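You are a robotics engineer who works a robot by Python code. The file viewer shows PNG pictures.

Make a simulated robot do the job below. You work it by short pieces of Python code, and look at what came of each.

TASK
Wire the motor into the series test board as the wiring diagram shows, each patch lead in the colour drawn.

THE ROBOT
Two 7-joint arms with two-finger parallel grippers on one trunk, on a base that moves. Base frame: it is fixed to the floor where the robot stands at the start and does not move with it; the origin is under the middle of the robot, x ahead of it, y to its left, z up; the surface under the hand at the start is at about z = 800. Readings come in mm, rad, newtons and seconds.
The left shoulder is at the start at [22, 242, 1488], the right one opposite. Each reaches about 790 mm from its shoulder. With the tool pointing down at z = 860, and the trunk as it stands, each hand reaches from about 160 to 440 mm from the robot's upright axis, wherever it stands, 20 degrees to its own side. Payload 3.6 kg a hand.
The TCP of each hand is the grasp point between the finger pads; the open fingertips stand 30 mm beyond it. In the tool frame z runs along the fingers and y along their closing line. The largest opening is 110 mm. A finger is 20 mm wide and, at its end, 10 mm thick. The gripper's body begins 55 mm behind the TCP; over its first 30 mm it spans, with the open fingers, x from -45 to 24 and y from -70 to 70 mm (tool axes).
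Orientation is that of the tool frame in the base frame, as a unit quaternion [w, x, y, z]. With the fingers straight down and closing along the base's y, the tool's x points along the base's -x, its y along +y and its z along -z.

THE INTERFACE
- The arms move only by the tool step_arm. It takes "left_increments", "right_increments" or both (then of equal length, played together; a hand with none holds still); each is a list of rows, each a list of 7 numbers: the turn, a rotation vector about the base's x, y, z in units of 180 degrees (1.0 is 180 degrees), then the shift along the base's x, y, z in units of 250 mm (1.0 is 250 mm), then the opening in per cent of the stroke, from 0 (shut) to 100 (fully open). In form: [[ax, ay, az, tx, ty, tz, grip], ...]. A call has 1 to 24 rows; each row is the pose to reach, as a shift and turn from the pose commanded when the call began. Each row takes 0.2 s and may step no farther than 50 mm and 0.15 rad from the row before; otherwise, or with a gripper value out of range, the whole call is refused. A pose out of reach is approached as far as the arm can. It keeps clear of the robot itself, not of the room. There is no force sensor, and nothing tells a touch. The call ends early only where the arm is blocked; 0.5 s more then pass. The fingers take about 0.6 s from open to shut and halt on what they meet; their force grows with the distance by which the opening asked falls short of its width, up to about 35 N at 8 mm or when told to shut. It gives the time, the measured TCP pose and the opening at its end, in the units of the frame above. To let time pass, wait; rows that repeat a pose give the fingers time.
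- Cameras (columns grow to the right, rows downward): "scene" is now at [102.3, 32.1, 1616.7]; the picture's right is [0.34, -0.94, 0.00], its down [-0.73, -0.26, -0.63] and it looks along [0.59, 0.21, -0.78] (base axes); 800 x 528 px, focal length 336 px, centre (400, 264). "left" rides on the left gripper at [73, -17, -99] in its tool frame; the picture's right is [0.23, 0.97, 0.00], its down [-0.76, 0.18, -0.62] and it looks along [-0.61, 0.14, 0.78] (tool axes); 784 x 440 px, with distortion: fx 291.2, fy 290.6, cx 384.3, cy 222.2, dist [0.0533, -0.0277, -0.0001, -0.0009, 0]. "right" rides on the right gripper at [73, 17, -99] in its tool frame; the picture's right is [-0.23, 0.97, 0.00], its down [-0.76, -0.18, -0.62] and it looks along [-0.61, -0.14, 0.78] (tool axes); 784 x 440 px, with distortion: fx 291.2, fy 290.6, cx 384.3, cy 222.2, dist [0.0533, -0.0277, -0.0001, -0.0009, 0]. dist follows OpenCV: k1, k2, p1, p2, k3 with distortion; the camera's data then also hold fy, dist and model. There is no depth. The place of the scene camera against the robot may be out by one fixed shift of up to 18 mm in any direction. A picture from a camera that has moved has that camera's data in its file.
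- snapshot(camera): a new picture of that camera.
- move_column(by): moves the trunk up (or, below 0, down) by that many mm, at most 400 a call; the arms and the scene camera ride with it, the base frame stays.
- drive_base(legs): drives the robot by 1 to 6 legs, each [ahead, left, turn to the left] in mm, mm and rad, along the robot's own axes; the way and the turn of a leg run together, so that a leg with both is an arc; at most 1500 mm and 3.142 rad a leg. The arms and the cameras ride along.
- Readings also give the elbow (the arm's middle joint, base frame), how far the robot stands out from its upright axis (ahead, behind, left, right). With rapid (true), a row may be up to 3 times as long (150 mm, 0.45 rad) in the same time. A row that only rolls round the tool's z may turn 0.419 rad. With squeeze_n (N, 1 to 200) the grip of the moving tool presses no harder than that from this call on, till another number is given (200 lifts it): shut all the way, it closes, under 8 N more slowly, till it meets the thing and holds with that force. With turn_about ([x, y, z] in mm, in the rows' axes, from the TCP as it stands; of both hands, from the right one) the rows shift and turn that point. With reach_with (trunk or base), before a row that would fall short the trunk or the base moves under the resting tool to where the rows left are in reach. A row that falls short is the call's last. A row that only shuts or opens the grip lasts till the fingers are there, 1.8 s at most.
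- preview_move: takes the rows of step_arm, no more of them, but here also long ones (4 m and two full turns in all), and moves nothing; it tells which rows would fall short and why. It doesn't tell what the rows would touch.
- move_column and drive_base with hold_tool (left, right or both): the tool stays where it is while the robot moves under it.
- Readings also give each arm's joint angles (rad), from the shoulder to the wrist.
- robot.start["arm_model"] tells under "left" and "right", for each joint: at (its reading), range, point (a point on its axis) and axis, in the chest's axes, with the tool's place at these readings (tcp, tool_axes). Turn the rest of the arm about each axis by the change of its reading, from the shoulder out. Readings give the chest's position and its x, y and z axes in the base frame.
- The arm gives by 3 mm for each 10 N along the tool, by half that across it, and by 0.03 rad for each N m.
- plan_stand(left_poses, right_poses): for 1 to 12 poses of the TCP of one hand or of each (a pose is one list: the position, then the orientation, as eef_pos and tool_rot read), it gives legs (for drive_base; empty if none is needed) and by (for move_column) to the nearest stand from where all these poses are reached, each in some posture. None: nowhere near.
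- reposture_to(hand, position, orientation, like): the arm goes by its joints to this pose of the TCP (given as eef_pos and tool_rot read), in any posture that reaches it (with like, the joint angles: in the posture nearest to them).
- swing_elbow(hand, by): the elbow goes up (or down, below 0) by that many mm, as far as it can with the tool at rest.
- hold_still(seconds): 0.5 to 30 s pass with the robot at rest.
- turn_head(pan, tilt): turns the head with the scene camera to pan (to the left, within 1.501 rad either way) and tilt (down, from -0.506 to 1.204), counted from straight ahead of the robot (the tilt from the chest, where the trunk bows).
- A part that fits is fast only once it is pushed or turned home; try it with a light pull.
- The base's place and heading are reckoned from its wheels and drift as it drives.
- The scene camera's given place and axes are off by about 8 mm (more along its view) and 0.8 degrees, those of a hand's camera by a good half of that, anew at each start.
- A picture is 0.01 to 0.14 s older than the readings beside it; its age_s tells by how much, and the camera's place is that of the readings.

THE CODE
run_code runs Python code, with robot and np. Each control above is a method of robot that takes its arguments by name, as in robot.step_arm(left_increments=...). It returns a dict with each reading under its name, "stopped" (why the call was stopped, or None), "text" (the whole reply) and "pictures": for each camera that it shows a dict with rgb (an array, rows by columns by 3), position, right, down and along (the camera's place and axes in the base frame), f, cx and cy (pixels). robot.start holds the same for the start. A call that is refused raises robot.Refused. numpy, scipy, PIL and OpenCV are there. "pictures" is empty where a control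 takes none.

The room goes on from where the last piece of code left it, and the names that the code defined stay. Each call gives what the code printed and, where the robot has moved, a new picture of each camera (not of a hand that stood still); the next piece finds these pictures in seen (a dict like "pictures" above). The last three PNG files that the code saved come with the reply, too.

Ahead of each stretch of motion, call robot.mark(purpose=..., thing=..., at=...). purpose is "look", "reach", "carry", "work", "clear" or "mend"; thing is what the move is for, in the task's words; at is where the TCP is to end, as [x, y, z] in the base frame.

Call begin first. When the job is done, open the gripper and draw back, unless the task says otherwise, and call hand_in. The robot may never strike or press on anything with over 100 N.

Request:
begin()

```text
The code runs in /workdir/runs/start0.
t: 0.0
left_eef_pos: [359.5, 555.4, 1120.4]
left_tool_rot: [0.0, 0.0, 1.0, 0.0]
left_width: 109.9
left_joint angles: [0.169, 1.121, -0.225, 1.431, 1.684, -1.773, 0.52]
left_elbow: [72.0, 518.2, 1354.0]
right_eef_pos: [444.9, -185.8, 1123.1]
right_tool_rot: [0.0, 0.0, 1.0, -0.001]
right_width: 109.9
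right_joint angles: [0.424, -0.066, -0.106, 1.595, 1.963, 2.712, 2.098]
right_elbow: [177.6, -216.9, 1215.1]
trunk travel left (down, up): [-601.0, 162.0]
robot x, y, heading: [-1.5, -1.0, 0.005]
stands out: [504.0, 281.0, 625.0, 298.0]
chest position: [3.4, 0.4, 1487.2]
chest axes: [[1.0, 0.0, -0.0072], [0.0, 1.0, -0.0002], [0.0072, 0.0002, 1.0]]
head pan, tilt: [0.344, 0.888]
at 0 s; pictures: scene, right, left
```

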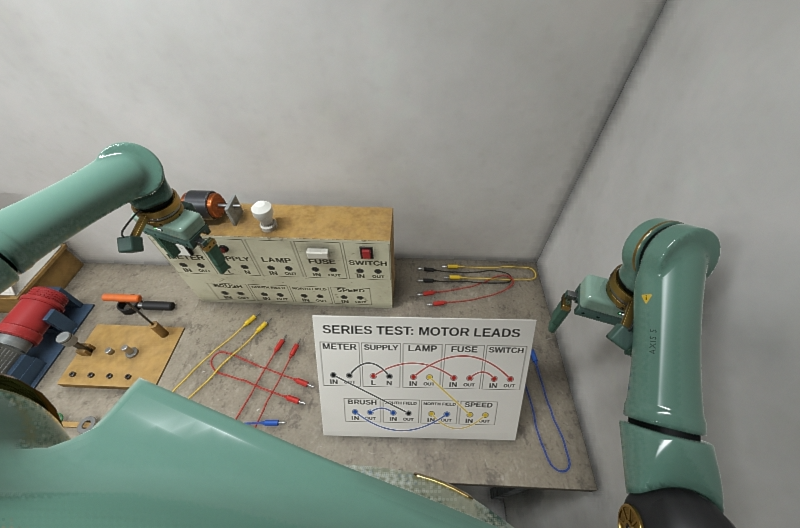

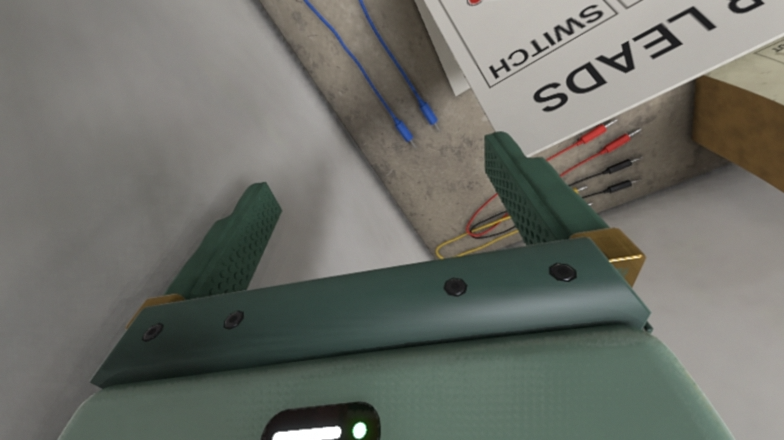

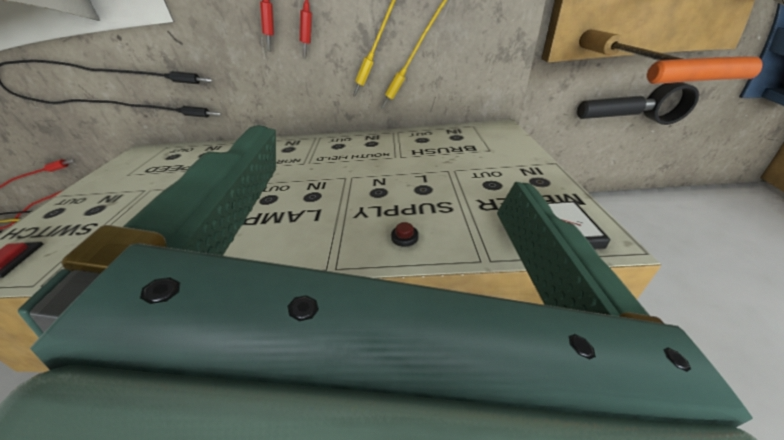

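```python
import numpy as np, cv2
from PIL import Image
print(robot.start.keys())
for k,v in robot.start['pictures'].items():
    print(k,{a:(b if a!='rgb' else b.shape) for a,b in v.items()})
print(robot.start['arm_model'])
print(robot.start['text'])
s=robot.start['pictures']['scene']['rgb']
def crop(img,x0,y0,x1,y1,sc,name):
    c=img[y0:y1,x0:x1]
    c=cv2.resize(c,None,fx=sc,fy=sc,interpolation=cv2.INTER_CUBIC)
    Image.fromarray(c).save(name)
crop(s,300,305,550,450,5,'a.png')
crop(s,150,180,420,320,5,'b.png')
crop(s,150,240,600,500,3,'c.png')
```

```text
dict_keys(['stopped', 'text', 't', 'left_eef_pos', 'left_tool_rot', 'left_width', 'left_joint angles', 'left_elbow', 'right_eef_pos', 'right_tool_rot', 'right_width', 'right_joint angles', 'right_elbow', 'trunk travel left (down, up)', 'robot x, y, heading', 'stands out', 'chest position', 'chest axes', 'head pan, tilt', 'pictures', 'arm_model'])
scene {'position': array([ 102.3,   32.1, 1616.7]), 'right': array([ 3.376e-01, -9.413e-01,  1.000e-04]), 'down': array([-0.7306, -0.2621, -0.6305]), 'along': array([ 0.5935,  0.2128, -0.7762]), 'f': 335.6, 'cx': 400.0, 'cy': 264.0, 'age_s': 0.027, 'rgb': (528, 800, 3)}
right {'position': array([ 372.5, -168.3, 1222.1]), 'right': array([ 2.279e-01,  9.737e-01, -7.000e-04]), 'down': array([ 0.7621, -0.1779,  0.6227]), 'along': array([ 0.6061, -0.1424, -0.7825]), 'f': 291.2, 'cx': 384.3, 'cy': 222.2, 'fy': 290.6, 'dist': array([ 0.0533, -0.0277, -0.0001, -0.0009,  0.    ]), 'model': 'radial', 'age_s': 0.034, 'rgb': (440, 784, 3)}
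left {'position': array([ 285.7,  537.6, 1218.9]), 'right': array([-2.276e-01,  9.738e-01, -5.000e-04]), 'down': array([0.7619, 0.1784, 0.6227]), 'along': array([ 0.6064,  0.1413, -0.7825]), 'f': 291.2, 'cx': 384.3, 'cy': 222.2, 'fy': 290.6, 'dist': array([ 0.0533, -0.0277, -0.0001, -0.0009,  0.    ]), 'model': 'radial', 'age_s': 0.051, 'rgb': (440, 784, 3)}
{'left': {'at': [0.16947, 1.11963, -0.22462, 1.4303, 1.68459, -1.77291, 0.52081], 'range': [[-1.15192, 2.96706], [-0.40143, 2.56563], [-2.56563, 2.56563], [0.03491, 2.51327], [-2.86234, 2.86234], [-2.86234, 2.86234], [-3.00197, 3.00197]], 'point': [[19.5, 173.4, 0.3], [19.5, 241.4, 0.3], [26.4, 325.7, -39.9], [71.5, 519.4, -134.7], [161.3, 548.5, -155.5], [356.2, 554.4, -173.6], [356.6, 554.4, -228.6]], 'axis': [[0.0, -1.0, -0.0002], [0.9856, 0.0, 0.169], [-0.0737, -0.9, 0.4295], [-0.0713, -0.4249, -0.9024], [-0.9953, -0.0298, 0.0927], [-0.4338, -0.7515, 0.4971], [-0.007, -0.0001, 1.0]], 'slides': [False, False, False, False, False, False, False], 'tcp': [357.6, 554.4, -363.6], 'tool_axes': [[-1.0, -0.0008, -0.007], [-0.0008, 1.0, 0.0001], [0.007, 0.0001, -1.0]]}, 'right': {'at': [0.42342, -0.06597, -0.10612, 1.59558, 1.96402, 2.71172, 2.09789], 'range': [[-1.15192, 2.96706], [-0.40143, 2.56563], [-2.56563, 2.56563], [0.03491, 2.51327], [-2.86234, 2.86234], [-2.86234, 2.86234], [-3.00197, 3.00197]], 'point': [[19.5, -174.0, 0.2], [19.5, -242.0, 0.2], [57.9, -235.8, -84.9], [173.9, -218.3, -271.5], [268.8, -206.7, -257.4], [443.7, -186.4, -171.7], [444.1, -186.3, -226.7]], 'axis': [[0.0, -1.0, -0.0002], [-0.9116, 0.0001, -0.4111], [0.4102, 0.066, -0.9096], [0.1235, -0.9922, -0.0163], [0.8932, 0.104, 0.4375], [0.7516, 0.4361, -0.4949], [0.0067, 0.0006, -1.0]], 'slides': [False, False, False, False, False, False, False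], 'tcp': [445.0, -186.3, -361.7], 'tool_axes': [[-1.0, -0.0003, -0.0067], [-0.0003, 1.0, 0.0006], [0.0067, 0.0006, -1.0]]}}
t: 0.0
left_eef_pos: [359.5, 555.4, 1120.4]
left_tool_rot: [0.0, 0.0, 1.0, 0.0]
left_width: 109.9
left_joint angles: [0.169, 1.121, -0.225, 1.431, 1.684, -1.773, 0.52]
left_elbow: [72.0, 518.2, 1354.0]
right_eef_pos: [444.9, -185.8, 1123.1]
right_tool_rot: [0.0, 0.0, 1.0, -0.001]
right_width: 109.9
right_joint angles: [0.424, -0.066, -0.106, 1.595, 1.963, 2.712, 2.098]
right_elbow: [177.6, -216.9, 1215.1]
trunk travel left (down, up): [-601.0, 162.0]
robot x, y, heading: [-1.5, -1.0, 0.005]
stands out: [504.0, 281.0, 625.0, 298.0]
chest position: [3.4, 0.4, 1487.2]
chest axes: [[1.0, 0.0, -0.0072], [0.0, 1.0, -0.0002], [0.0072, 0.0002, 1.0]]
head pan, tilt: [0.344, 0.888]
at 0 s; pictures: a.png, b.png, c.png
```

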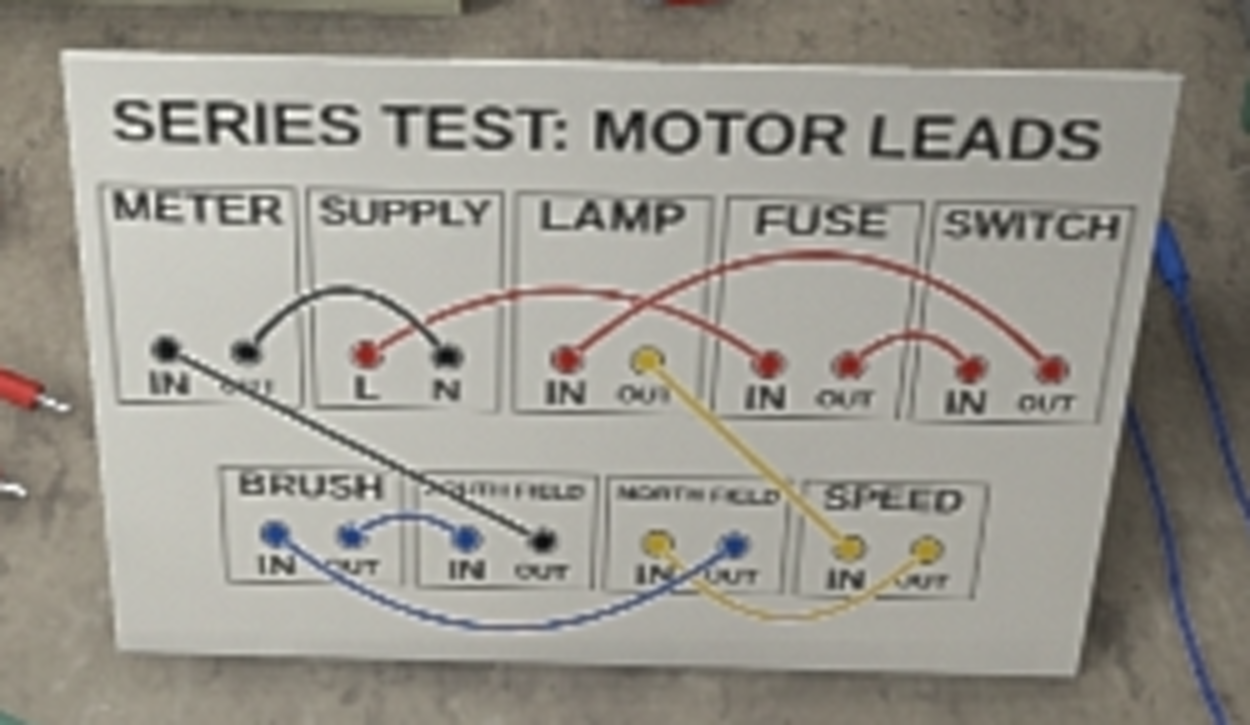

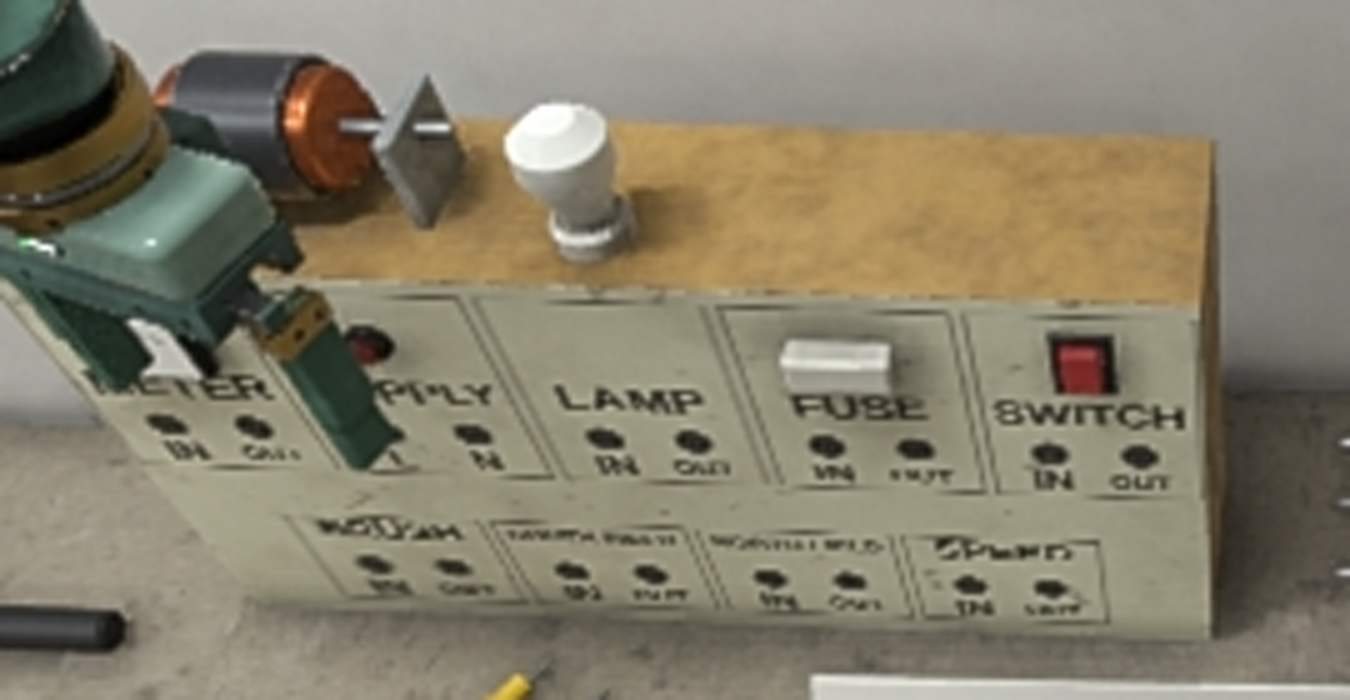

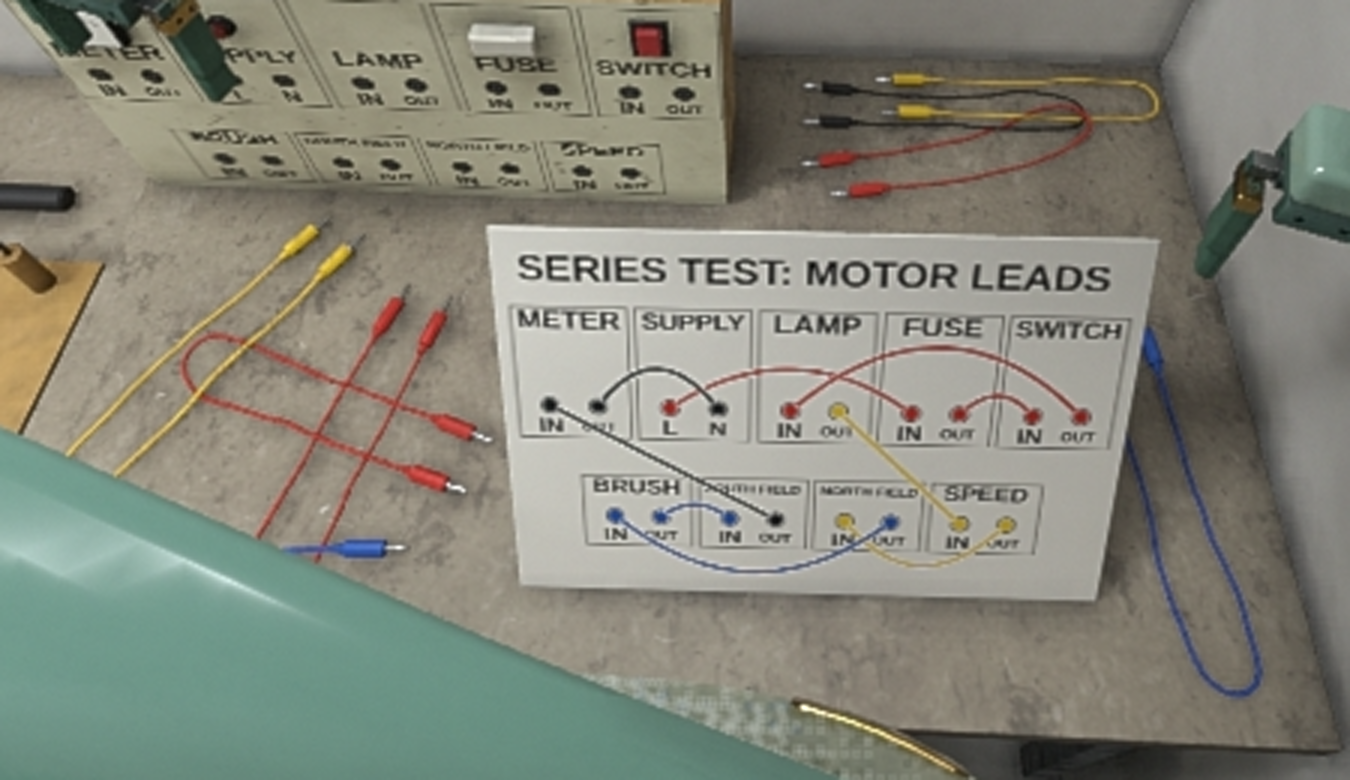

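```python
from scipy.spatial.transform import Rotation as Rot
def camR(c): 
    R=np.array([c['right'],c['down'],c['along']],float).T
    u,_,vt=np.linalg.svd(R); return u@vt
def camK(c): return np.array([[c['f'],0,c['cx']],[0,c.get('fy',c['f']),c['cy']],[0,0,1.]])
def camD(c): return np.array(c.get('dist',np.zeros(5)),float)
def ray(c,uv):
    p=cv2.undistortPoints(np.array(uv,float).reshape(-1,1,2),camK(c),camD(c)).reshape(-1,2)
    d=np.c_[p,np.ones(len(p))]@camR(c).T
    d/=np.linalg.norm(d,axis=1,keepdims=True)
    return d if np.ndim(uv)>1 else d[0]
def onz(c,uv,z=800):
    d=ray(c,uv); o=np.array(c['position'],float)
    return o+d*((z-o[2])/d[...,2:3])
def proj(c,P):
    P=np.array(P,float); q=(P.reshape(-1,3)-c['position'])@camR(c)
    x=q[:,0]/q[:,2]; y=q[:,1]/q[:,2]; k=camD(c); r2=x*x+y*y
    r2c=np.minimum(r2,2.6)
    f=1+k[0]*r2c+k[1]*r2c**2
    xd=x*f+2*k[2]*x*y+k[3]*(r2+2*x*x); yd=y*f+k[2]*(r2+2*y*y)+2*k[3]*x*y
    K=camK(c); uv=np.c_[K[0,0]*xd+K[0,2],K[1,1]*yd+K[1,2]]
    uv[q[:,2]<=0]=-1e4
    return uv.reshape(P.shape[:-1]+(2,))
def tri(obs):
    A=np.zeros((3,3));b=np.zeros(3)
    for c,uv in obs:
        d=ray(c,uv);M=np.eye(3)-np.outer(d,d);A+=M;b+=M@c['position']
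    p=np.linalg.solve(A,b)
    return p,[np.round(proj(c,p)-uv,1) for c,uv in obs]
def topview(c,x0,x1,y0,y1,z=800,res=1.0,grid=100):
    xs=np.arange(x1,x0,-res); ys=np.arange(y1,y0,-res)
    Y,X=np.meshgrid(ys,xs); P=np.stack([X,Y,np.full_like(X,z,dtype=float)],-1)
    uv=proj(c,P).astype(np.float32)
    im=cv2.remap(c['rgb'],uv[...,0],uv[...,1],cv2.INTER_CUBIC)
    if grid:
        for x in np.arange(np.ceil(x0/grid)*grid,x1,grid):
            r=int((x1-x)/res); cv2.line(im,(0,r),(im.shape[1],r),(0,255,255),1); cv2.putText(im,str(int(x)),(2,r-2),0,0.4,(255,255,0),1)
        for y in np.arange(np.ceil(y0/grid)*grid,y1,grid):
            r=int((y1-y)/res); cv2.line(im,(r,0),(r,im.shape[0]),(0,255,255),1); cv2.putText(im,str(int(y)),(r+2,12),0,0.4,(255,255,0),1)
    return im
P0=robot.start['pictures']
Image.fromarray(topview(P0['scene'],0,900,-450,1100,res=1.2)).save('a.png')
Image.fromarray(topview(P0['left'],0,900,-450,1100,res=1.2)).save('b.png')
Image.fromarray(topview(P0['right'],0,900,-450,1100,res=1.2)).save('c.png')
```

```text
at 0 s; pictures: a.png, b.png, c.png
```

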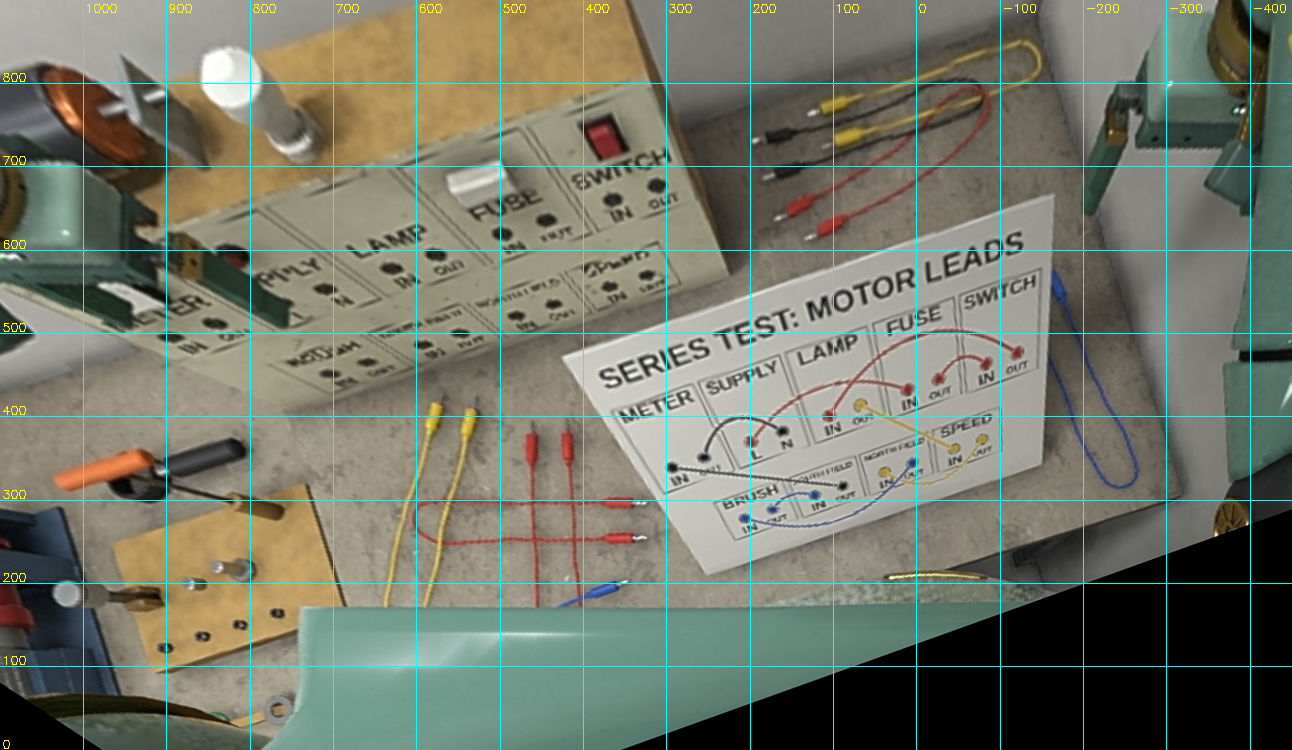

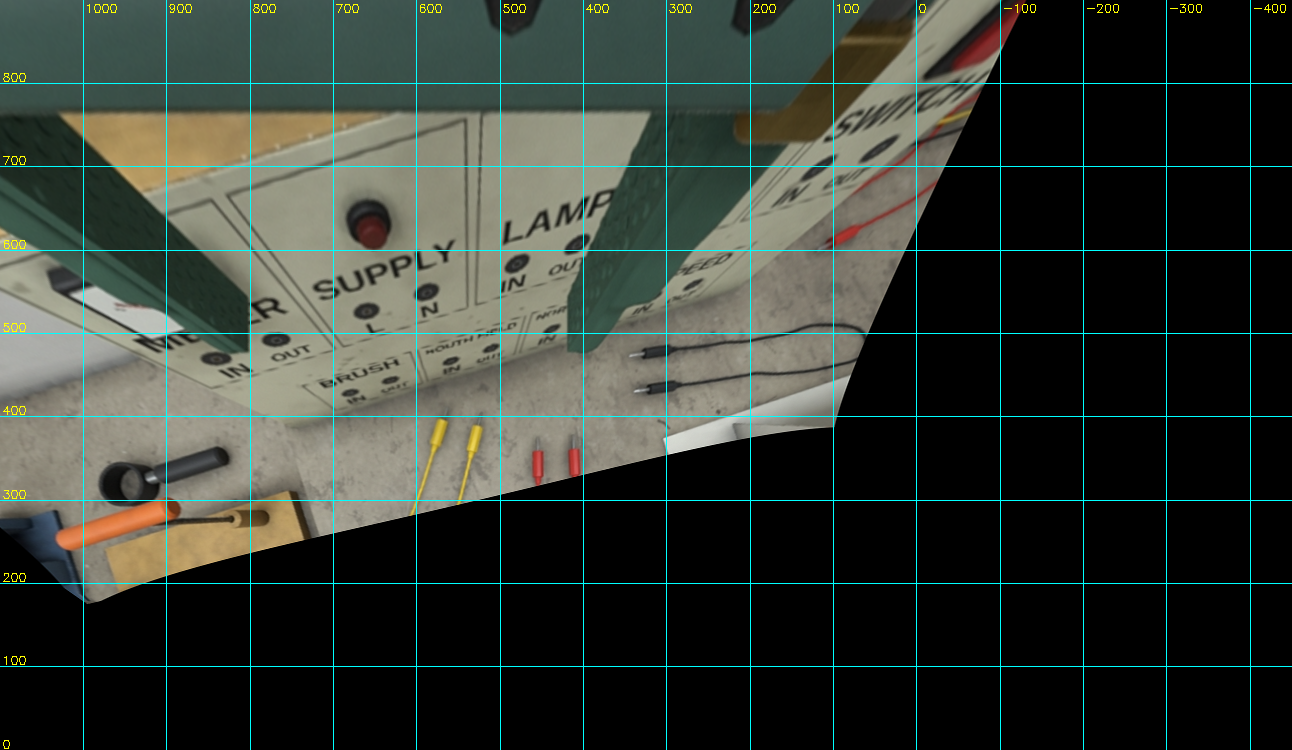

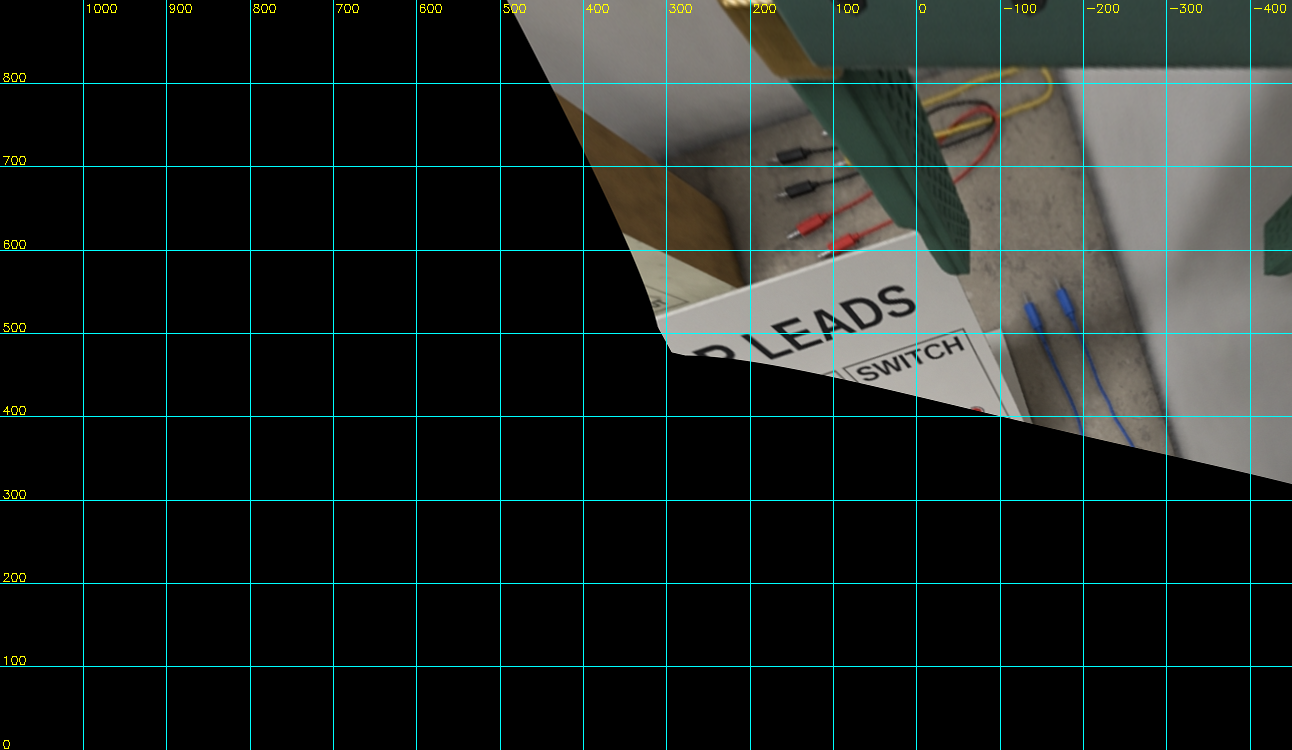

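```python
crop(P0['scene']['rgb'],405,250,555,320,9,'a.png')
crop(P0['right']['rgb'],420,100,720,280,4.5,'b.png')
crop(P0['left']['rgb'],0,0,680,310,2,'c.png')
```

```text
at 0 s; pictures: a.png, b.png, c.png
```

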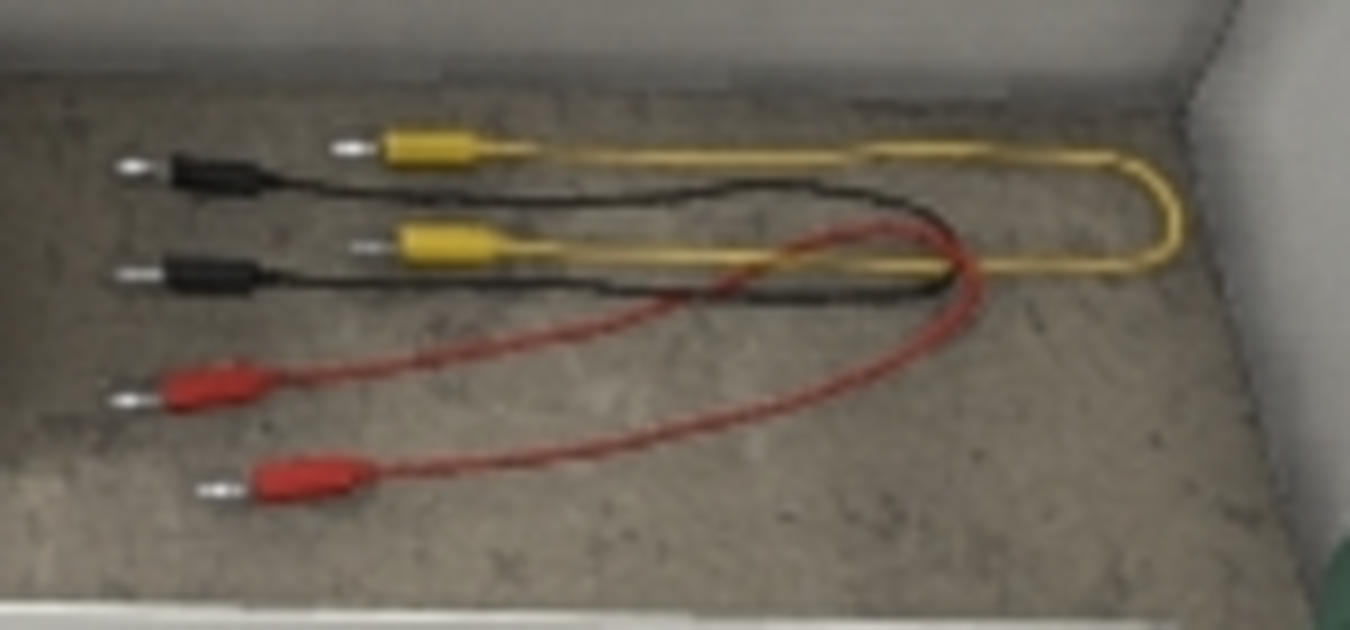

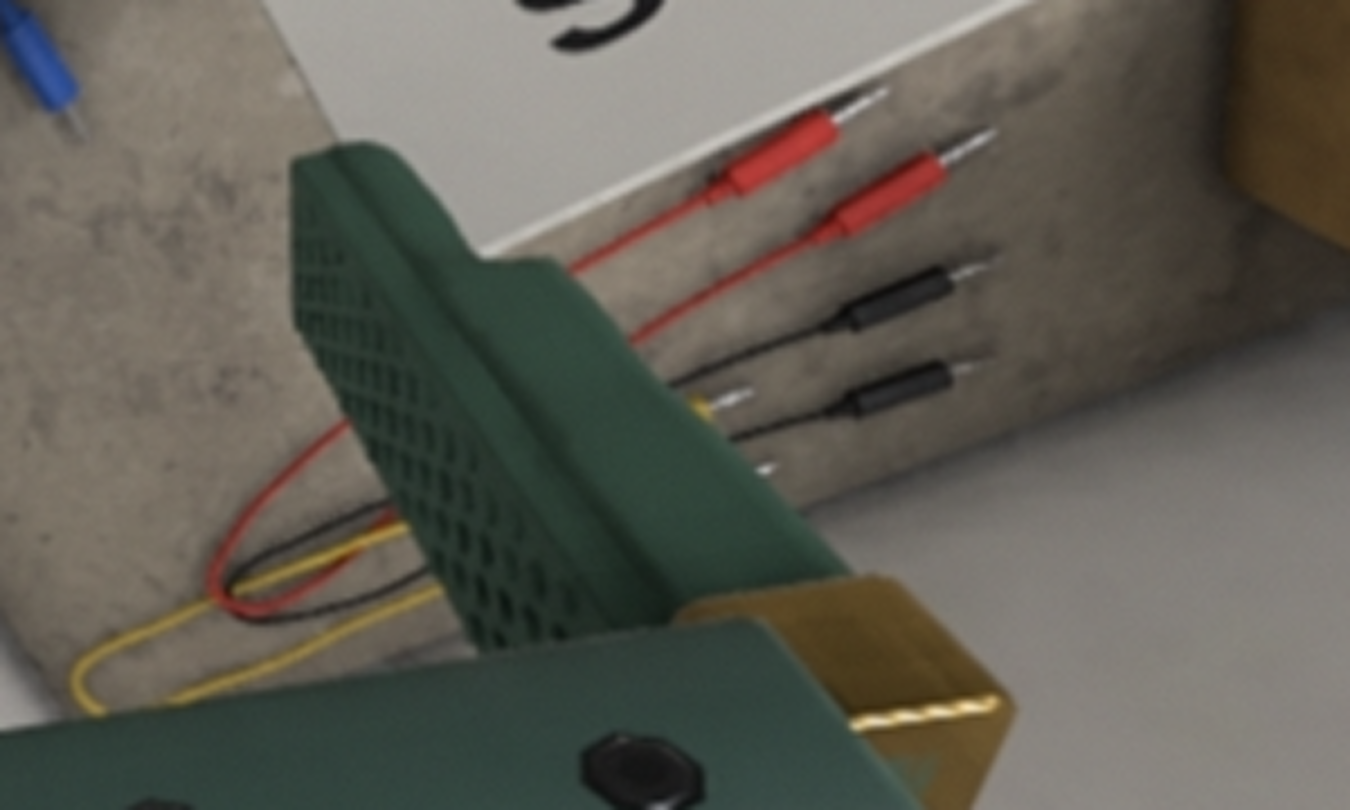

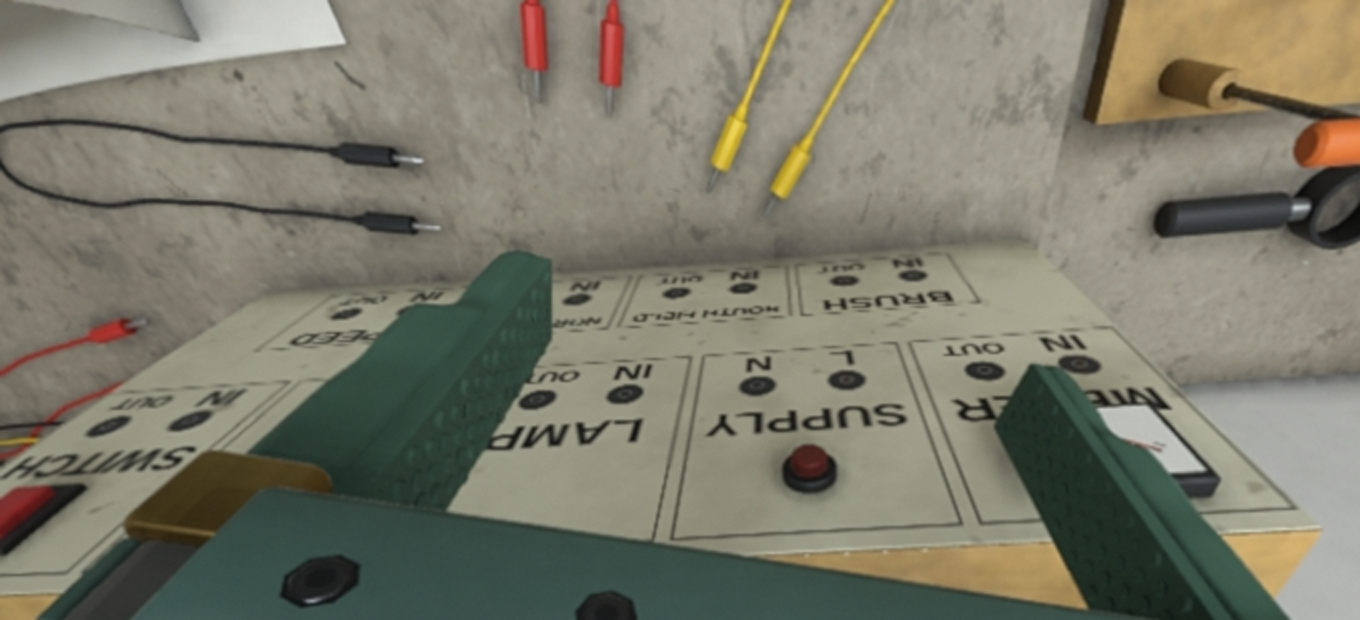

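```python
def unc(p,x0,y0,sc): return np.array([(p[0]+.5)/sc-.5+x0,(p[1]+.5)/sc-.5+y0])
L0={'MI':(1078,364),'MO':(984,370),'L':(846,380),'N':(757,385),'LI':(625,394),'LO':(537,399),'WI':(190,420),'WO':(106,426),'BI':(913,275),'BO':(845,281),'SI':(743,288),'SO':(676,293),'NI':(577,299),'PO':(345,314)}
S0={'MI':(166,424),'MO':(255,427),'N':(472,435),'LI':(604,439),'LO':(693,442),'FI':(826,447),'FO':(915,450),'WI':(1049,454),'WO':(1141,457),'BI':(373,564),'BO':(452,567),'SI':(571,571),'SO':(650,574),'NI':(770,579),'NO':(849,581),'PI':(969,585),'PO':(1050,588)}
L0={k:unc(v,0,0,2) for k,v in L0.items()}; S0={k:unc(v,150,180,5) for k,v in S0.items()}
np.set_printoptions(precision=2,suppress=True,linewidth=160)
T={}
for k in L0:
    if k in S0:
        p,r=tri([(P0['left'],L0[k]),(P0['scene'],S0[k])]);T[k]=p;print(k,p,r)
A=np.array(list(T.values()));m=A.mean(0);print(m,np.linalg.svd(A-m)[2])
# plugs
for nm,a,b in [('Ya',unc((790,174),0,0,2),unc((301,240),150,240,3)),('Yb',unc((729,143),0,0,2),unc((335,260),150,240,3)),('Ra',unc((611,53),0,0,2),unc((389,313),150,240,3)),('Rb',unc((535,38),0,0,2),unc((433,328),150,240,3))]:
    print(nm,tri([(P0['left'],a),(P0['scene'],b)]))
for nm,a,b in [('R3b',unc((783,152),420,100,4.5),unc((308,478),405,250,9)),('R3a',unc((890,195),420,100,4.5),unc((210,388),405,250,9)),('K2b',unc((900,296),420,100,4.5),unc((208,276),405,250,9)),('K2a',unc((903,388),420,100,4.5),unc((217,175),405,250,9))]:
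    print(nm,tri([(P0['right'],a),(P0['scene'],b)]))
print('card TR',tri([(P0['right'],(528,157)),(P0['scene'],unc((1184,74),300,305,5))]))
```

```text
MI [410.63 728.15 956.58] [array([-4.1,  7.8]), array([-2.1,  3. ])]
MO [425.71 685.51 954.01] [array([-2.4,  7.7]), array([-1.4,  3.1])]
N [454.06 569.58 964.53] [array([-0.7,  6.7]), array([-0.7,  2.8])]
LI [472.22 503.72 968.42] [array([-0.3,  6.4]), array([-0.5,  2.7])]
LO [484.39 460.33 970.19] [array([-0.2,  6.3]), array([-0.4,  2.6])]
WI [533.59 291.4  975.26] [array([0.1, 5.8]), array([-0.3,  2.5])]
WO [546.46 248.66 976.25] [array([0.1, 5.6]), array([-0.2,  2.4])]
BI [420.31 662.23 851.56] [array([-3.1,  6.4]), array([-2.1,  2.7])]
BO [434.74 621.38 849.01] [array([-2.3,  6.1]), array([-1.7,  2.7])]
SI [454.16 556.72 850.26] [array([-1.5,  6. ]), array([-1.3,  2.7])]
SO [466.95 513.94 851.46] [array([-1.1,  5.6]), array([-1.1,  2.6])]
NI [486.3  450.22 851.77] [array([-0.7,  5.4]), array([-0.9,  2.6])]
PO [530.54 302.66 856.2 ] [array([-0.2,  5. ]), array([-0.6,  2.4])]
[470.77 507.27 913.5 ] [[-0.28  0.96 -0.07]
 [-0.01 -0.08 -1.  ]
 [ 0.96  0.27 -0.03]]
Ya (array([387.54, 571.61, 812.33]), [array([-2.7,  6.2]), array([-2.1,  2.5])])
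Yb (array([379.24, 529.7 , 814.26]), [array([-2.8,  7.1]), array([-2.2,  2.7])])
Ra (array([350.09, 455.68, 816.4 ]), [array([-2.8,  8.9]), array([-2.5,  3.1])])
Rb (array([352.5 , 413.69, 814.03]), [array([-2. ,  8.1]), array([-2.1,  2.9])])
R3b (array([623.41, 101.96, 791.31]), [array([1.9, 6.5]), array([-0.5,  3.6])])
R3a (array([650.16, 142.73, 786.7 ]), [array([1.4, 5.8]), array([-0.6,  3.1])])
K2b (array([695.21, 157.46, 784.25]), [array([1.1, 5.7]), array([-0.8,  3. ])])
K2a (array([737.54, 167.53, 785.08]), [array([0.7, 5.4]), array([-0.9,  2.9])])
card TR (array([ 475.88, -101.65, 1063.89]), [array([ 3.7, 12.7]), array([-0.5,  4.3])])
at 0 s; pictures: none, as the robot has not moved
```

```python
PHI=0.29
U=np.array([np.cos(PHI),np.sin(PHI),0]);V=np.array([-np.sin(PHI),np.cos(PHI),0]);Z=np.array([0,0,1.])
def uv2b(u,v,z): return u*U+v*V+z*Z
def b2uv(p): p=np.array(p,float); return np.stack([p@U,p@V,p[...,2]],-1)
def q2R(q): return Rot.from_quat([q[1],q[2],q[3],q[0]]).as_matrix()
def R2q(R): q=Rot.from_matrix(R).as_quat(); return [q[3],q[0],q[1],q[2]]
def graspR(yaw,th,roll=0.):
    # plug points along yaw (base frame), tool tilted th from vertical toward the pin, camera behind
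    d=np.array([np.cos(yaw),np.sin(yaw),0]); z=d*np.sin(th)-Z*np.cos(th); x=-d*np.cos(th)-Z*np.sin(th)
    R=np.array([x,np.cross(z,x),z]).T
    return Rot.from_rotvec(d*roll).as_matrix()@R
TH=np.radians(35)
def pose(p,R): return list(map(float,p))+list(map(float,R2q(R)))
for k in T: print(k,b2uv(T[k]))
R=graspR(PHI,TH)
for nm,side,p,RR in [('ins left BI','l',uv2b(592,510,852),R),('ins left WO','l',uv2b(592,80,965),R),('ins right PO','r',uv2b(592,140,852),R),('Y2b','r',uv2b(715,-140,806),graspR(PHI+np.pi/2,TH)),('K2a','r',uv2b(740,-60,806),graspR(PHI+np.pi/2,TH)),('B2','r',uv2b(460,-290,806),R)]:
    ps=[pose(p-25*RR[:,2],RR)]
    r=robot.plan_stand(**{('left_poses' if side=='l' else 'right_poses'):ps})
    print(nm,r['text'] if isinstance(r,dict) else r)
r=robot.preview_move(right_increments=[[0,0,0,0,0,-0.4,100],[0,0,0,0,0,-1.2,100],[0,0,0,1,0,-1.2,100]]);print(r)
```

```text
MI [601.7  580.32 956.58]
MO [603.96 535.15 954.01]
N [597.97 415.96 964.53]
LI [596.54 347.66 968.42]
LO [595.79 302.6  970.19]
WI [594.63 126.66 975.26]
WO [594.75  82.02 976.25]
BI [592.13 514.39 851.56]
BO [594.27 471.12 849.01]
SI [594.39 403.61 850.26]
SO [594.42 358.95 851.46]
NI [594.73 292.36 851.77]
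PO [594.94 138.31 856.2 ]
ins left BI legs: []
by: -300.0
ins left WO legs: []
by: -100.0
ins right PO legs: [[75.0, 75.0, 0.0], [0.0, 0.0, 0.262]]
by: -300.0
Y2b legs: [[75.0, 0.0, 0.0], [0.0, 0.0, 1.047]]
by: -300.0
K2a legs: [[75.0, 0.0, 0.0], [0.0, 0.0, 1.047]]
by: -300.0
B2 legs: []
by: -200.0
{'stopped': None, 'text': 'right hand would fall short: row 2, 3 (row 2: the arm is stretched; short by 51.0 mm and 0.0 rad; the last pose is in reach with the trunk moved by -500.0 mm; with reach_with the robot looks for a place from which the rows are in reach)', 'right hand would fall short': 'row 2, 3 (row 2: the arm is stretched; short by 51.0 mm and 0.0 rad; the last pose is in reach with the trunk moved by -500.0 mm; with reach_with the robot looks for a place from which the rows are in reach)', 'pictures': {}}
at 0 s; pictures: scene
```

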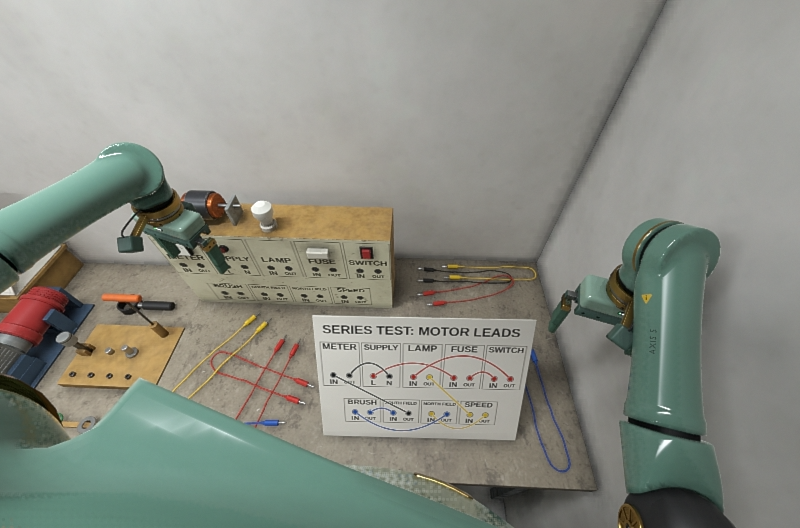

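```python
from scipy.optimize import least_squares
AM=robot.start['arm_model']
def fk(side,q,chest_p,chest_R,full=False):
    m=AM[side]; R=np.eye(3); t=np.zeros(3); pts=[];axs=[]
    for i in range(7):
        a=np.array(m['axis'][i]);a=a/np.linalg.norm(a);p=np.array(m['point'][i])
        pts.append(R@p+t);axs.append(R@a)
        th=q[i]-m['at'][i];K=np.array([[0,-a[2],a[1]],[a[2],0,-a[0]],[-a[1],a[0],0]])
        Ri=np.eye(3)+np.sin(th)*K+(1-np.cos(th))*K@K
        t=R@(p-Ri@p)+t;R=R@Ri
    TA=np.array(m['tool_axes']).T
    p=chest_R@(R@np.array(m['tcp'])+t)+chest_p; RR=chest_R@R@TA
    if full: return p,RR,np.array(pts)@chest_R.T+chest_p,np.array(axs)@chest_R.T
    return p,RR
def chest(st): return np.array(st['chest position'],float),np.array(st['chest axes'],float).T
st=robot.start
for s_ in ('left','right'):
    p,R,pts,ax=fk(s_,st[s_+'_joint angles'],*chest(st),full=True);print(p,st[s_+'_eef_pos'],pts[3],st[s_+'_elbow'])
def jac(p,pts,ax): return np.r_[np.cross(ax,p-pts).T,ax.T]
def dik(side,q,pt,Rt,cp,cR,it=30,W=200.):
    q=np.array(q,float);rg=np.array(AM[side]['range'])
    for _ in range(it):
        p,R,pts,ax=fk(side,q,cp,cR,True)
        e=np.r_[pt-p,W*Rot.from_matrix(Rt@R.T).as_rotvec()]
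        if np.linalg.norm(e)<0.05:break
        J=jac(p,pts,ax);J[3:]*=W
        dq=J.T@np.linalg.solve(J@J.T+25*np.eye(6),e)
        dq*=min(1,0.3/np.abs(dq).max())
        q=np.clip(q+dq,rg[:,0]+.02,rg[:,1]-.02)
    return q,np.linalg.norm(e)
# joint fit of the start pictures
def corr(c,x):
    R=camR(c); c2=dict(c); R2=R@Rot.from_rotvec(x[3:6]).as_matrix()
    c2['position']=np.array(c['position'])+R@x[:3];c2['right'],c2['down'],c2['along']=R2.T;return c2
UP=['MI','MO','L','N','LI','LO','FI','FO','WI','WO'];LOW=['BI','BO','SI','SO','NI','NO','PI','PO']
def sockets(b):
    u0,v0,phi,zu,zl,pm,pp=b
    o=uv2b(u0,v0,0);vv=np.array([-np.sin(phi),np.cos(phi),0]);S={}
    for i,k in enumerate(UP): S[k]=o+vv*((2-i//2)*pm+(.5-i%2)*pp)+Z*zu
    for i,k in enumerate(LOW): S[k]=o+vv*((1.5-i//2)*pm+(.5-i%2)*pp)+Z*zl
    return S
pl=[('left',unc((790,174),0,0,2),unc((301,240),150,240,3)),('left',unc((729,143),0,0,2),unc((335,260),150,240,3)),('left',unc((611,53),0,0,2),unc((389,313),150,240,3)),('left',unc((535,38),0,0,2),unc((433,328),150,240,3)),('left',unc((110,332),0,0,2),unc((308,478),405,250,9)),
('right',unc((783,152),420,100,4.5),unc((308,478),405,250,9)),('right',unc((890,195),420,100,4.5),unc((210,388),405,250,9)),('right',unc((900,296),420,100,4.5),unc((208,276),405,250,9)),('right',unc((903,388),420,100,4.5),unc((217,175),405,250,9))]
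def res(x):
    C={'scene':corr(P0['scene'],x[0:6]),'left':corr(P0['left'],x[6:12]),'right':corr(P0['right'],x[12:18])}
    S=sockets(x[18:25]);r=[]
    for k in L0:r+=list((proj(C['left'],S[k])-L0[k])/.5)
    for k in S0:r+=list((proj(C['scene'],S[k])-S0[k])/.4)
    for h,a,b in pl:
        p=onz(C[h],a,x[25]+6);r+=list((proj(C['scene'],p)-b)/.7)
    p,rr=tri([(C['right'],(528,157)),(C['scene'],unc((1184,74),300,305,5))]);r+=list(proj(C['right'],p)-(528,157))
    r+=list(x[0:3]/11)+list(x[3:6]/.009)+list(x[6:9]/3)+list(x[9:12]/.005)+list(x[12:15]/3)+list(x[15:18]/.005)+[(x[25]-800)/3]
    return np.array(r)
x0=np.r_[np.zeros(18),596,325,.29,965,852,112,45,800]
o=least_squares(res,x0,x_scale='jac');X0=o.x
np.set_printoptions(precision=3);print(X0[:18].reshape(3,6),X0[18:],np.sqrt(np.mean(o.fun**2)))
np.set_printoptions(precision=1)
C0={'scene':corr(P0['scene'],X0[0:6]),'left':corr(P0['left'],X0[6:12]),'right':corr(P0['right'],X0[12:18])}
def topuv(c,u0,u1,v0,v1,z=800,res=1.0,grid=100):
    us=np.arange(u1,u0,-res); vs=np.arange(v1,v0,-res)
    VV,UU=np.meshgrid(vs,us); P=UU[...,None]*U+VV[...,None]*V+z*Z
    uv=proj(c,P).astype(np.float32)
    im=cv2.remap(c['rgb'],uv[...,0],uv[...,1],cv2.INTER_CUBIC);ov=im.copy()
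    if grid:
        for x in np.arange(np.ceil(u0/grid)*grid,u1,grid):
            r=int(round((u1-x)/res)); cv2.line(ov,(0,r),(im.shape[1],r),(0,255,255),1); cv2.putText(im,str(int(x)),(2,r-2),0,0.45,(255,255,0),1);cv2.putText(ov,str(int(x)),(2,r-2),0,0.45,(255,255,0),1)
        for y in np.arange(np.ceil(v0/grid)*grid,v1,grid):
            r=int(round((v1-y)/res)); cv2.line(ov,(r,0),(r,im.shape[0]),(0,255,255),1); cv2.putText(im,str(int(y)),(r+2,12),0,0.45,(255,255,0),1);cv2.putText(ov,str(int(y)),(r+2,12),0,0.45,(255,255,0),1)
    return cv2.addWeighted(im,.65,ov,.35,0)
Image.fromarray(topuv(C0['scene'],100,850,-480,820,z=803)).save('a.png')
Image.fromarray(topuv(C0['right'],200,850,-480,200,z=803,res=.7)).save('b.png')
Image.fromarray(topuv(C0['left'],300,850,-150,900,z=803,res=.8)).save('c.png')
```

```text
[ 358.14  555.18 1121.16] [359.5, 555.4, 1120.4] [  73.8   519.96 1352.22] [72.0, 518.2, 1354.0]
[ 445.95 -186.12 1122.42] [444.9, -185.8, 1123.1] [ 175.5  -217.95 1214.58] [177.6, -216.9, 1215.1]
[[  1.499   9.434 -19.474  -0.004  -0.002  -0.001]
 [ -1.755  -0.359   1.795   0.004   0.002   0.002]
 [  2.086   1.214  -2.113  -0.003   0.006   0.003]] [585.758 327.664   0.303 970.35  849.602 111.169  44.596 798.538] 0.45602852272184186
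at 0 s; pictures: a.png, b.png, c.png
```

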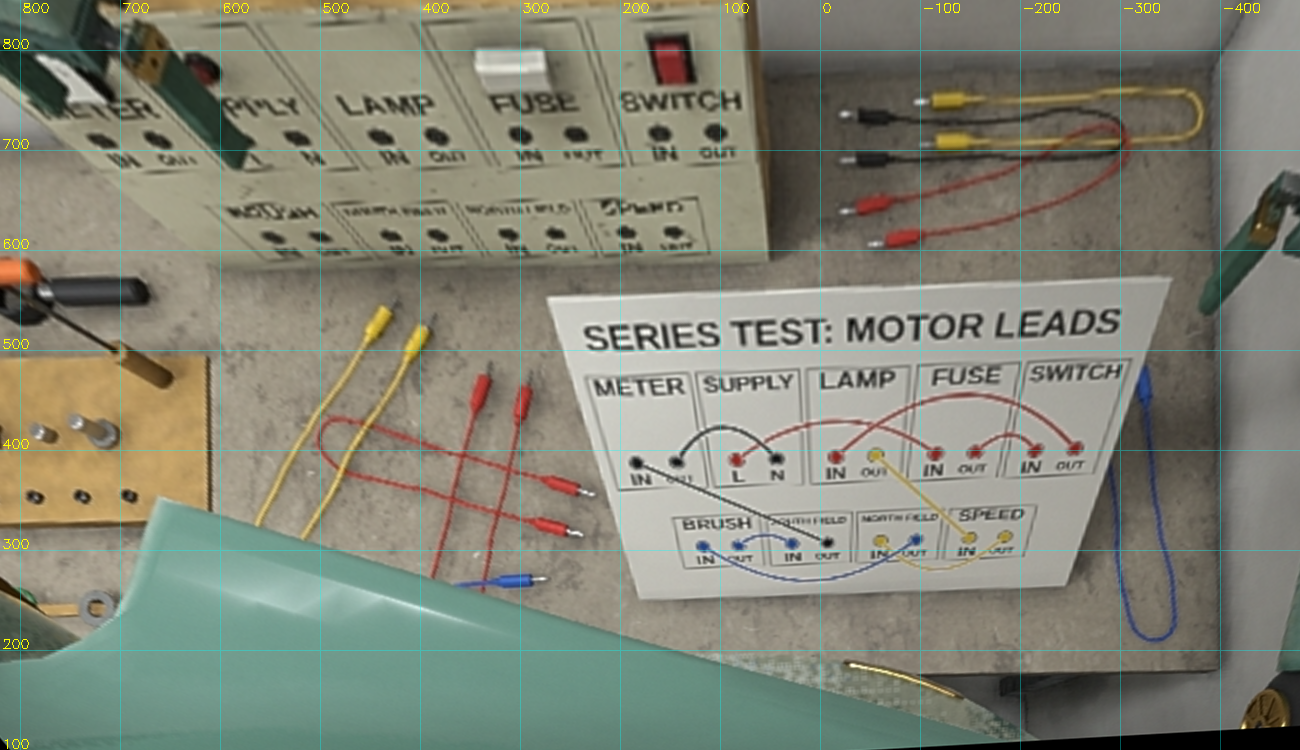

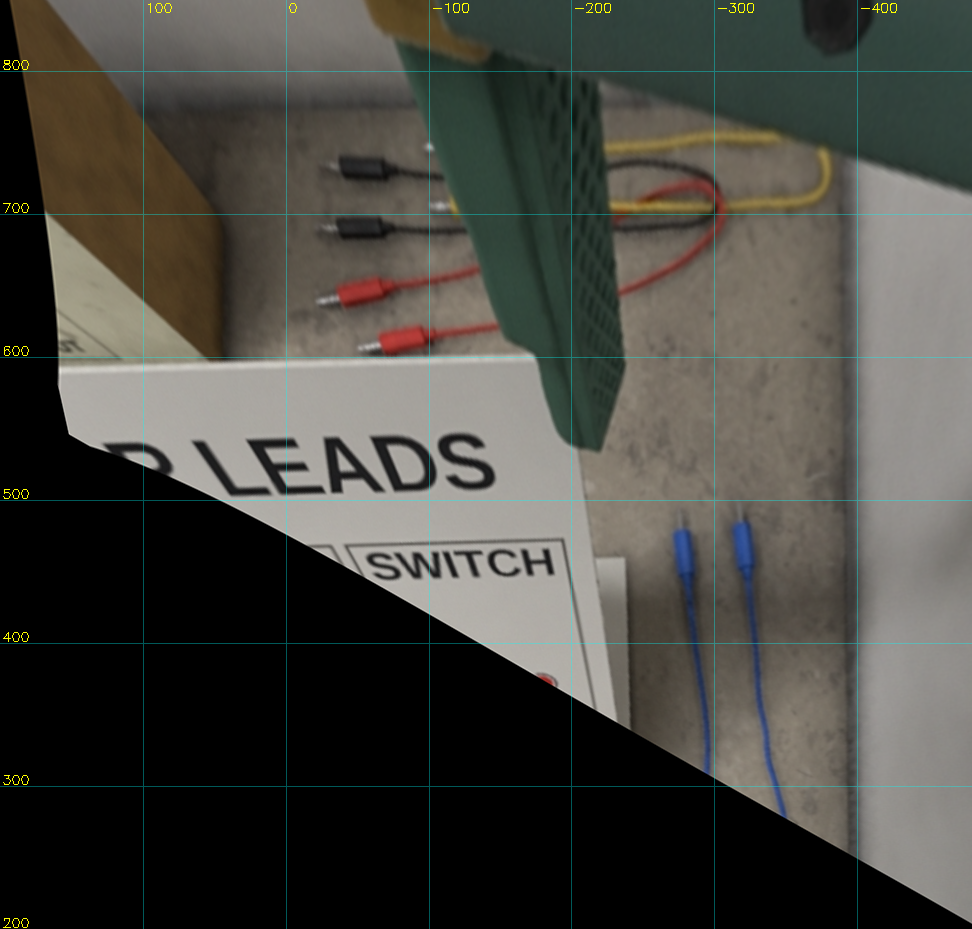

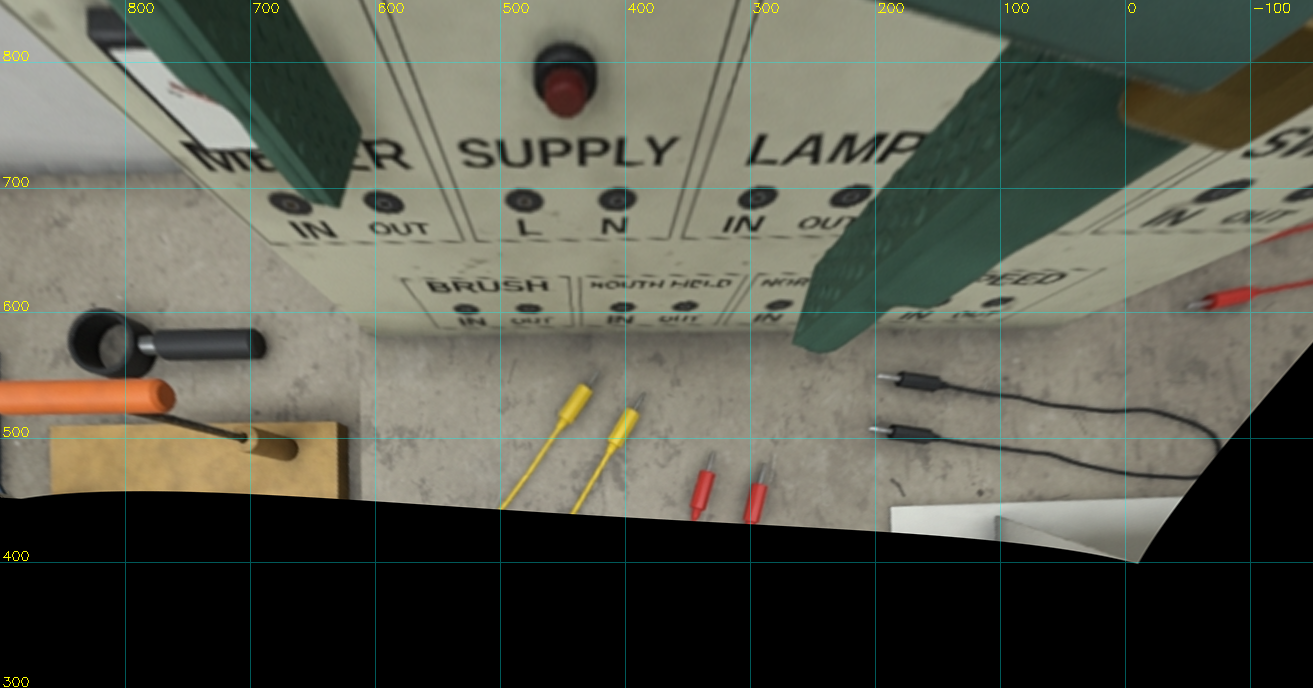

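```python
def box(c,h):
    c=np.array(c,float);h=np.array(h,float)
    P=np.array([[i,j,k] for i in(-1,1) for j in(-1,1) for k in(-1,1)])*h+c
    E=[(a,b) for a in range(8) for b in range(a) if bin(a^b).count('1')==1]
    return P,E
def overlay(c,x0,y0,x1,y1,sc,name,segs=(),pts=()):
    im=cv2.resize(c['rgb'][y0:y1,x0:x1],None,fx=sc,fy=sc,interpolation=cv2.INTER_CUBIC)
    f=lambda p:tuple(int(round(a)) for a in ((proj(c,p)-(x0,y0)+.5)*sc-.5))
    for a,b in segs: cv2.line(im,f(a),f(b),(255,0,255),1)
    for a in pts: cv2.circle(im,f(a),3,(0,255,255),-1)
    Image.fromarray(im).save(name)
for s_,bb,nm in (('left',(90,130,260,290),'a.png'),('right',(530,205,730,375),'b.png')):
    p,R,pts,ax=fk(s_,st[s_+'_joint angles'],*chest(st),full=True)
    P,E=box((-10.5,0,-70),(34.5,70,15));P=P@R.T+p
    ex=[p,pts[5],pts[6],np.array(P0[s_]['position']),p+R@[0,55,30],p+R@[0,-55,30]]
    overlay(C0['scene'],*bb,6,nm,[(P[a],P[b]) for a,b in E],ex)
```

```text
at 0 s; pictures: a.png, b.png
```

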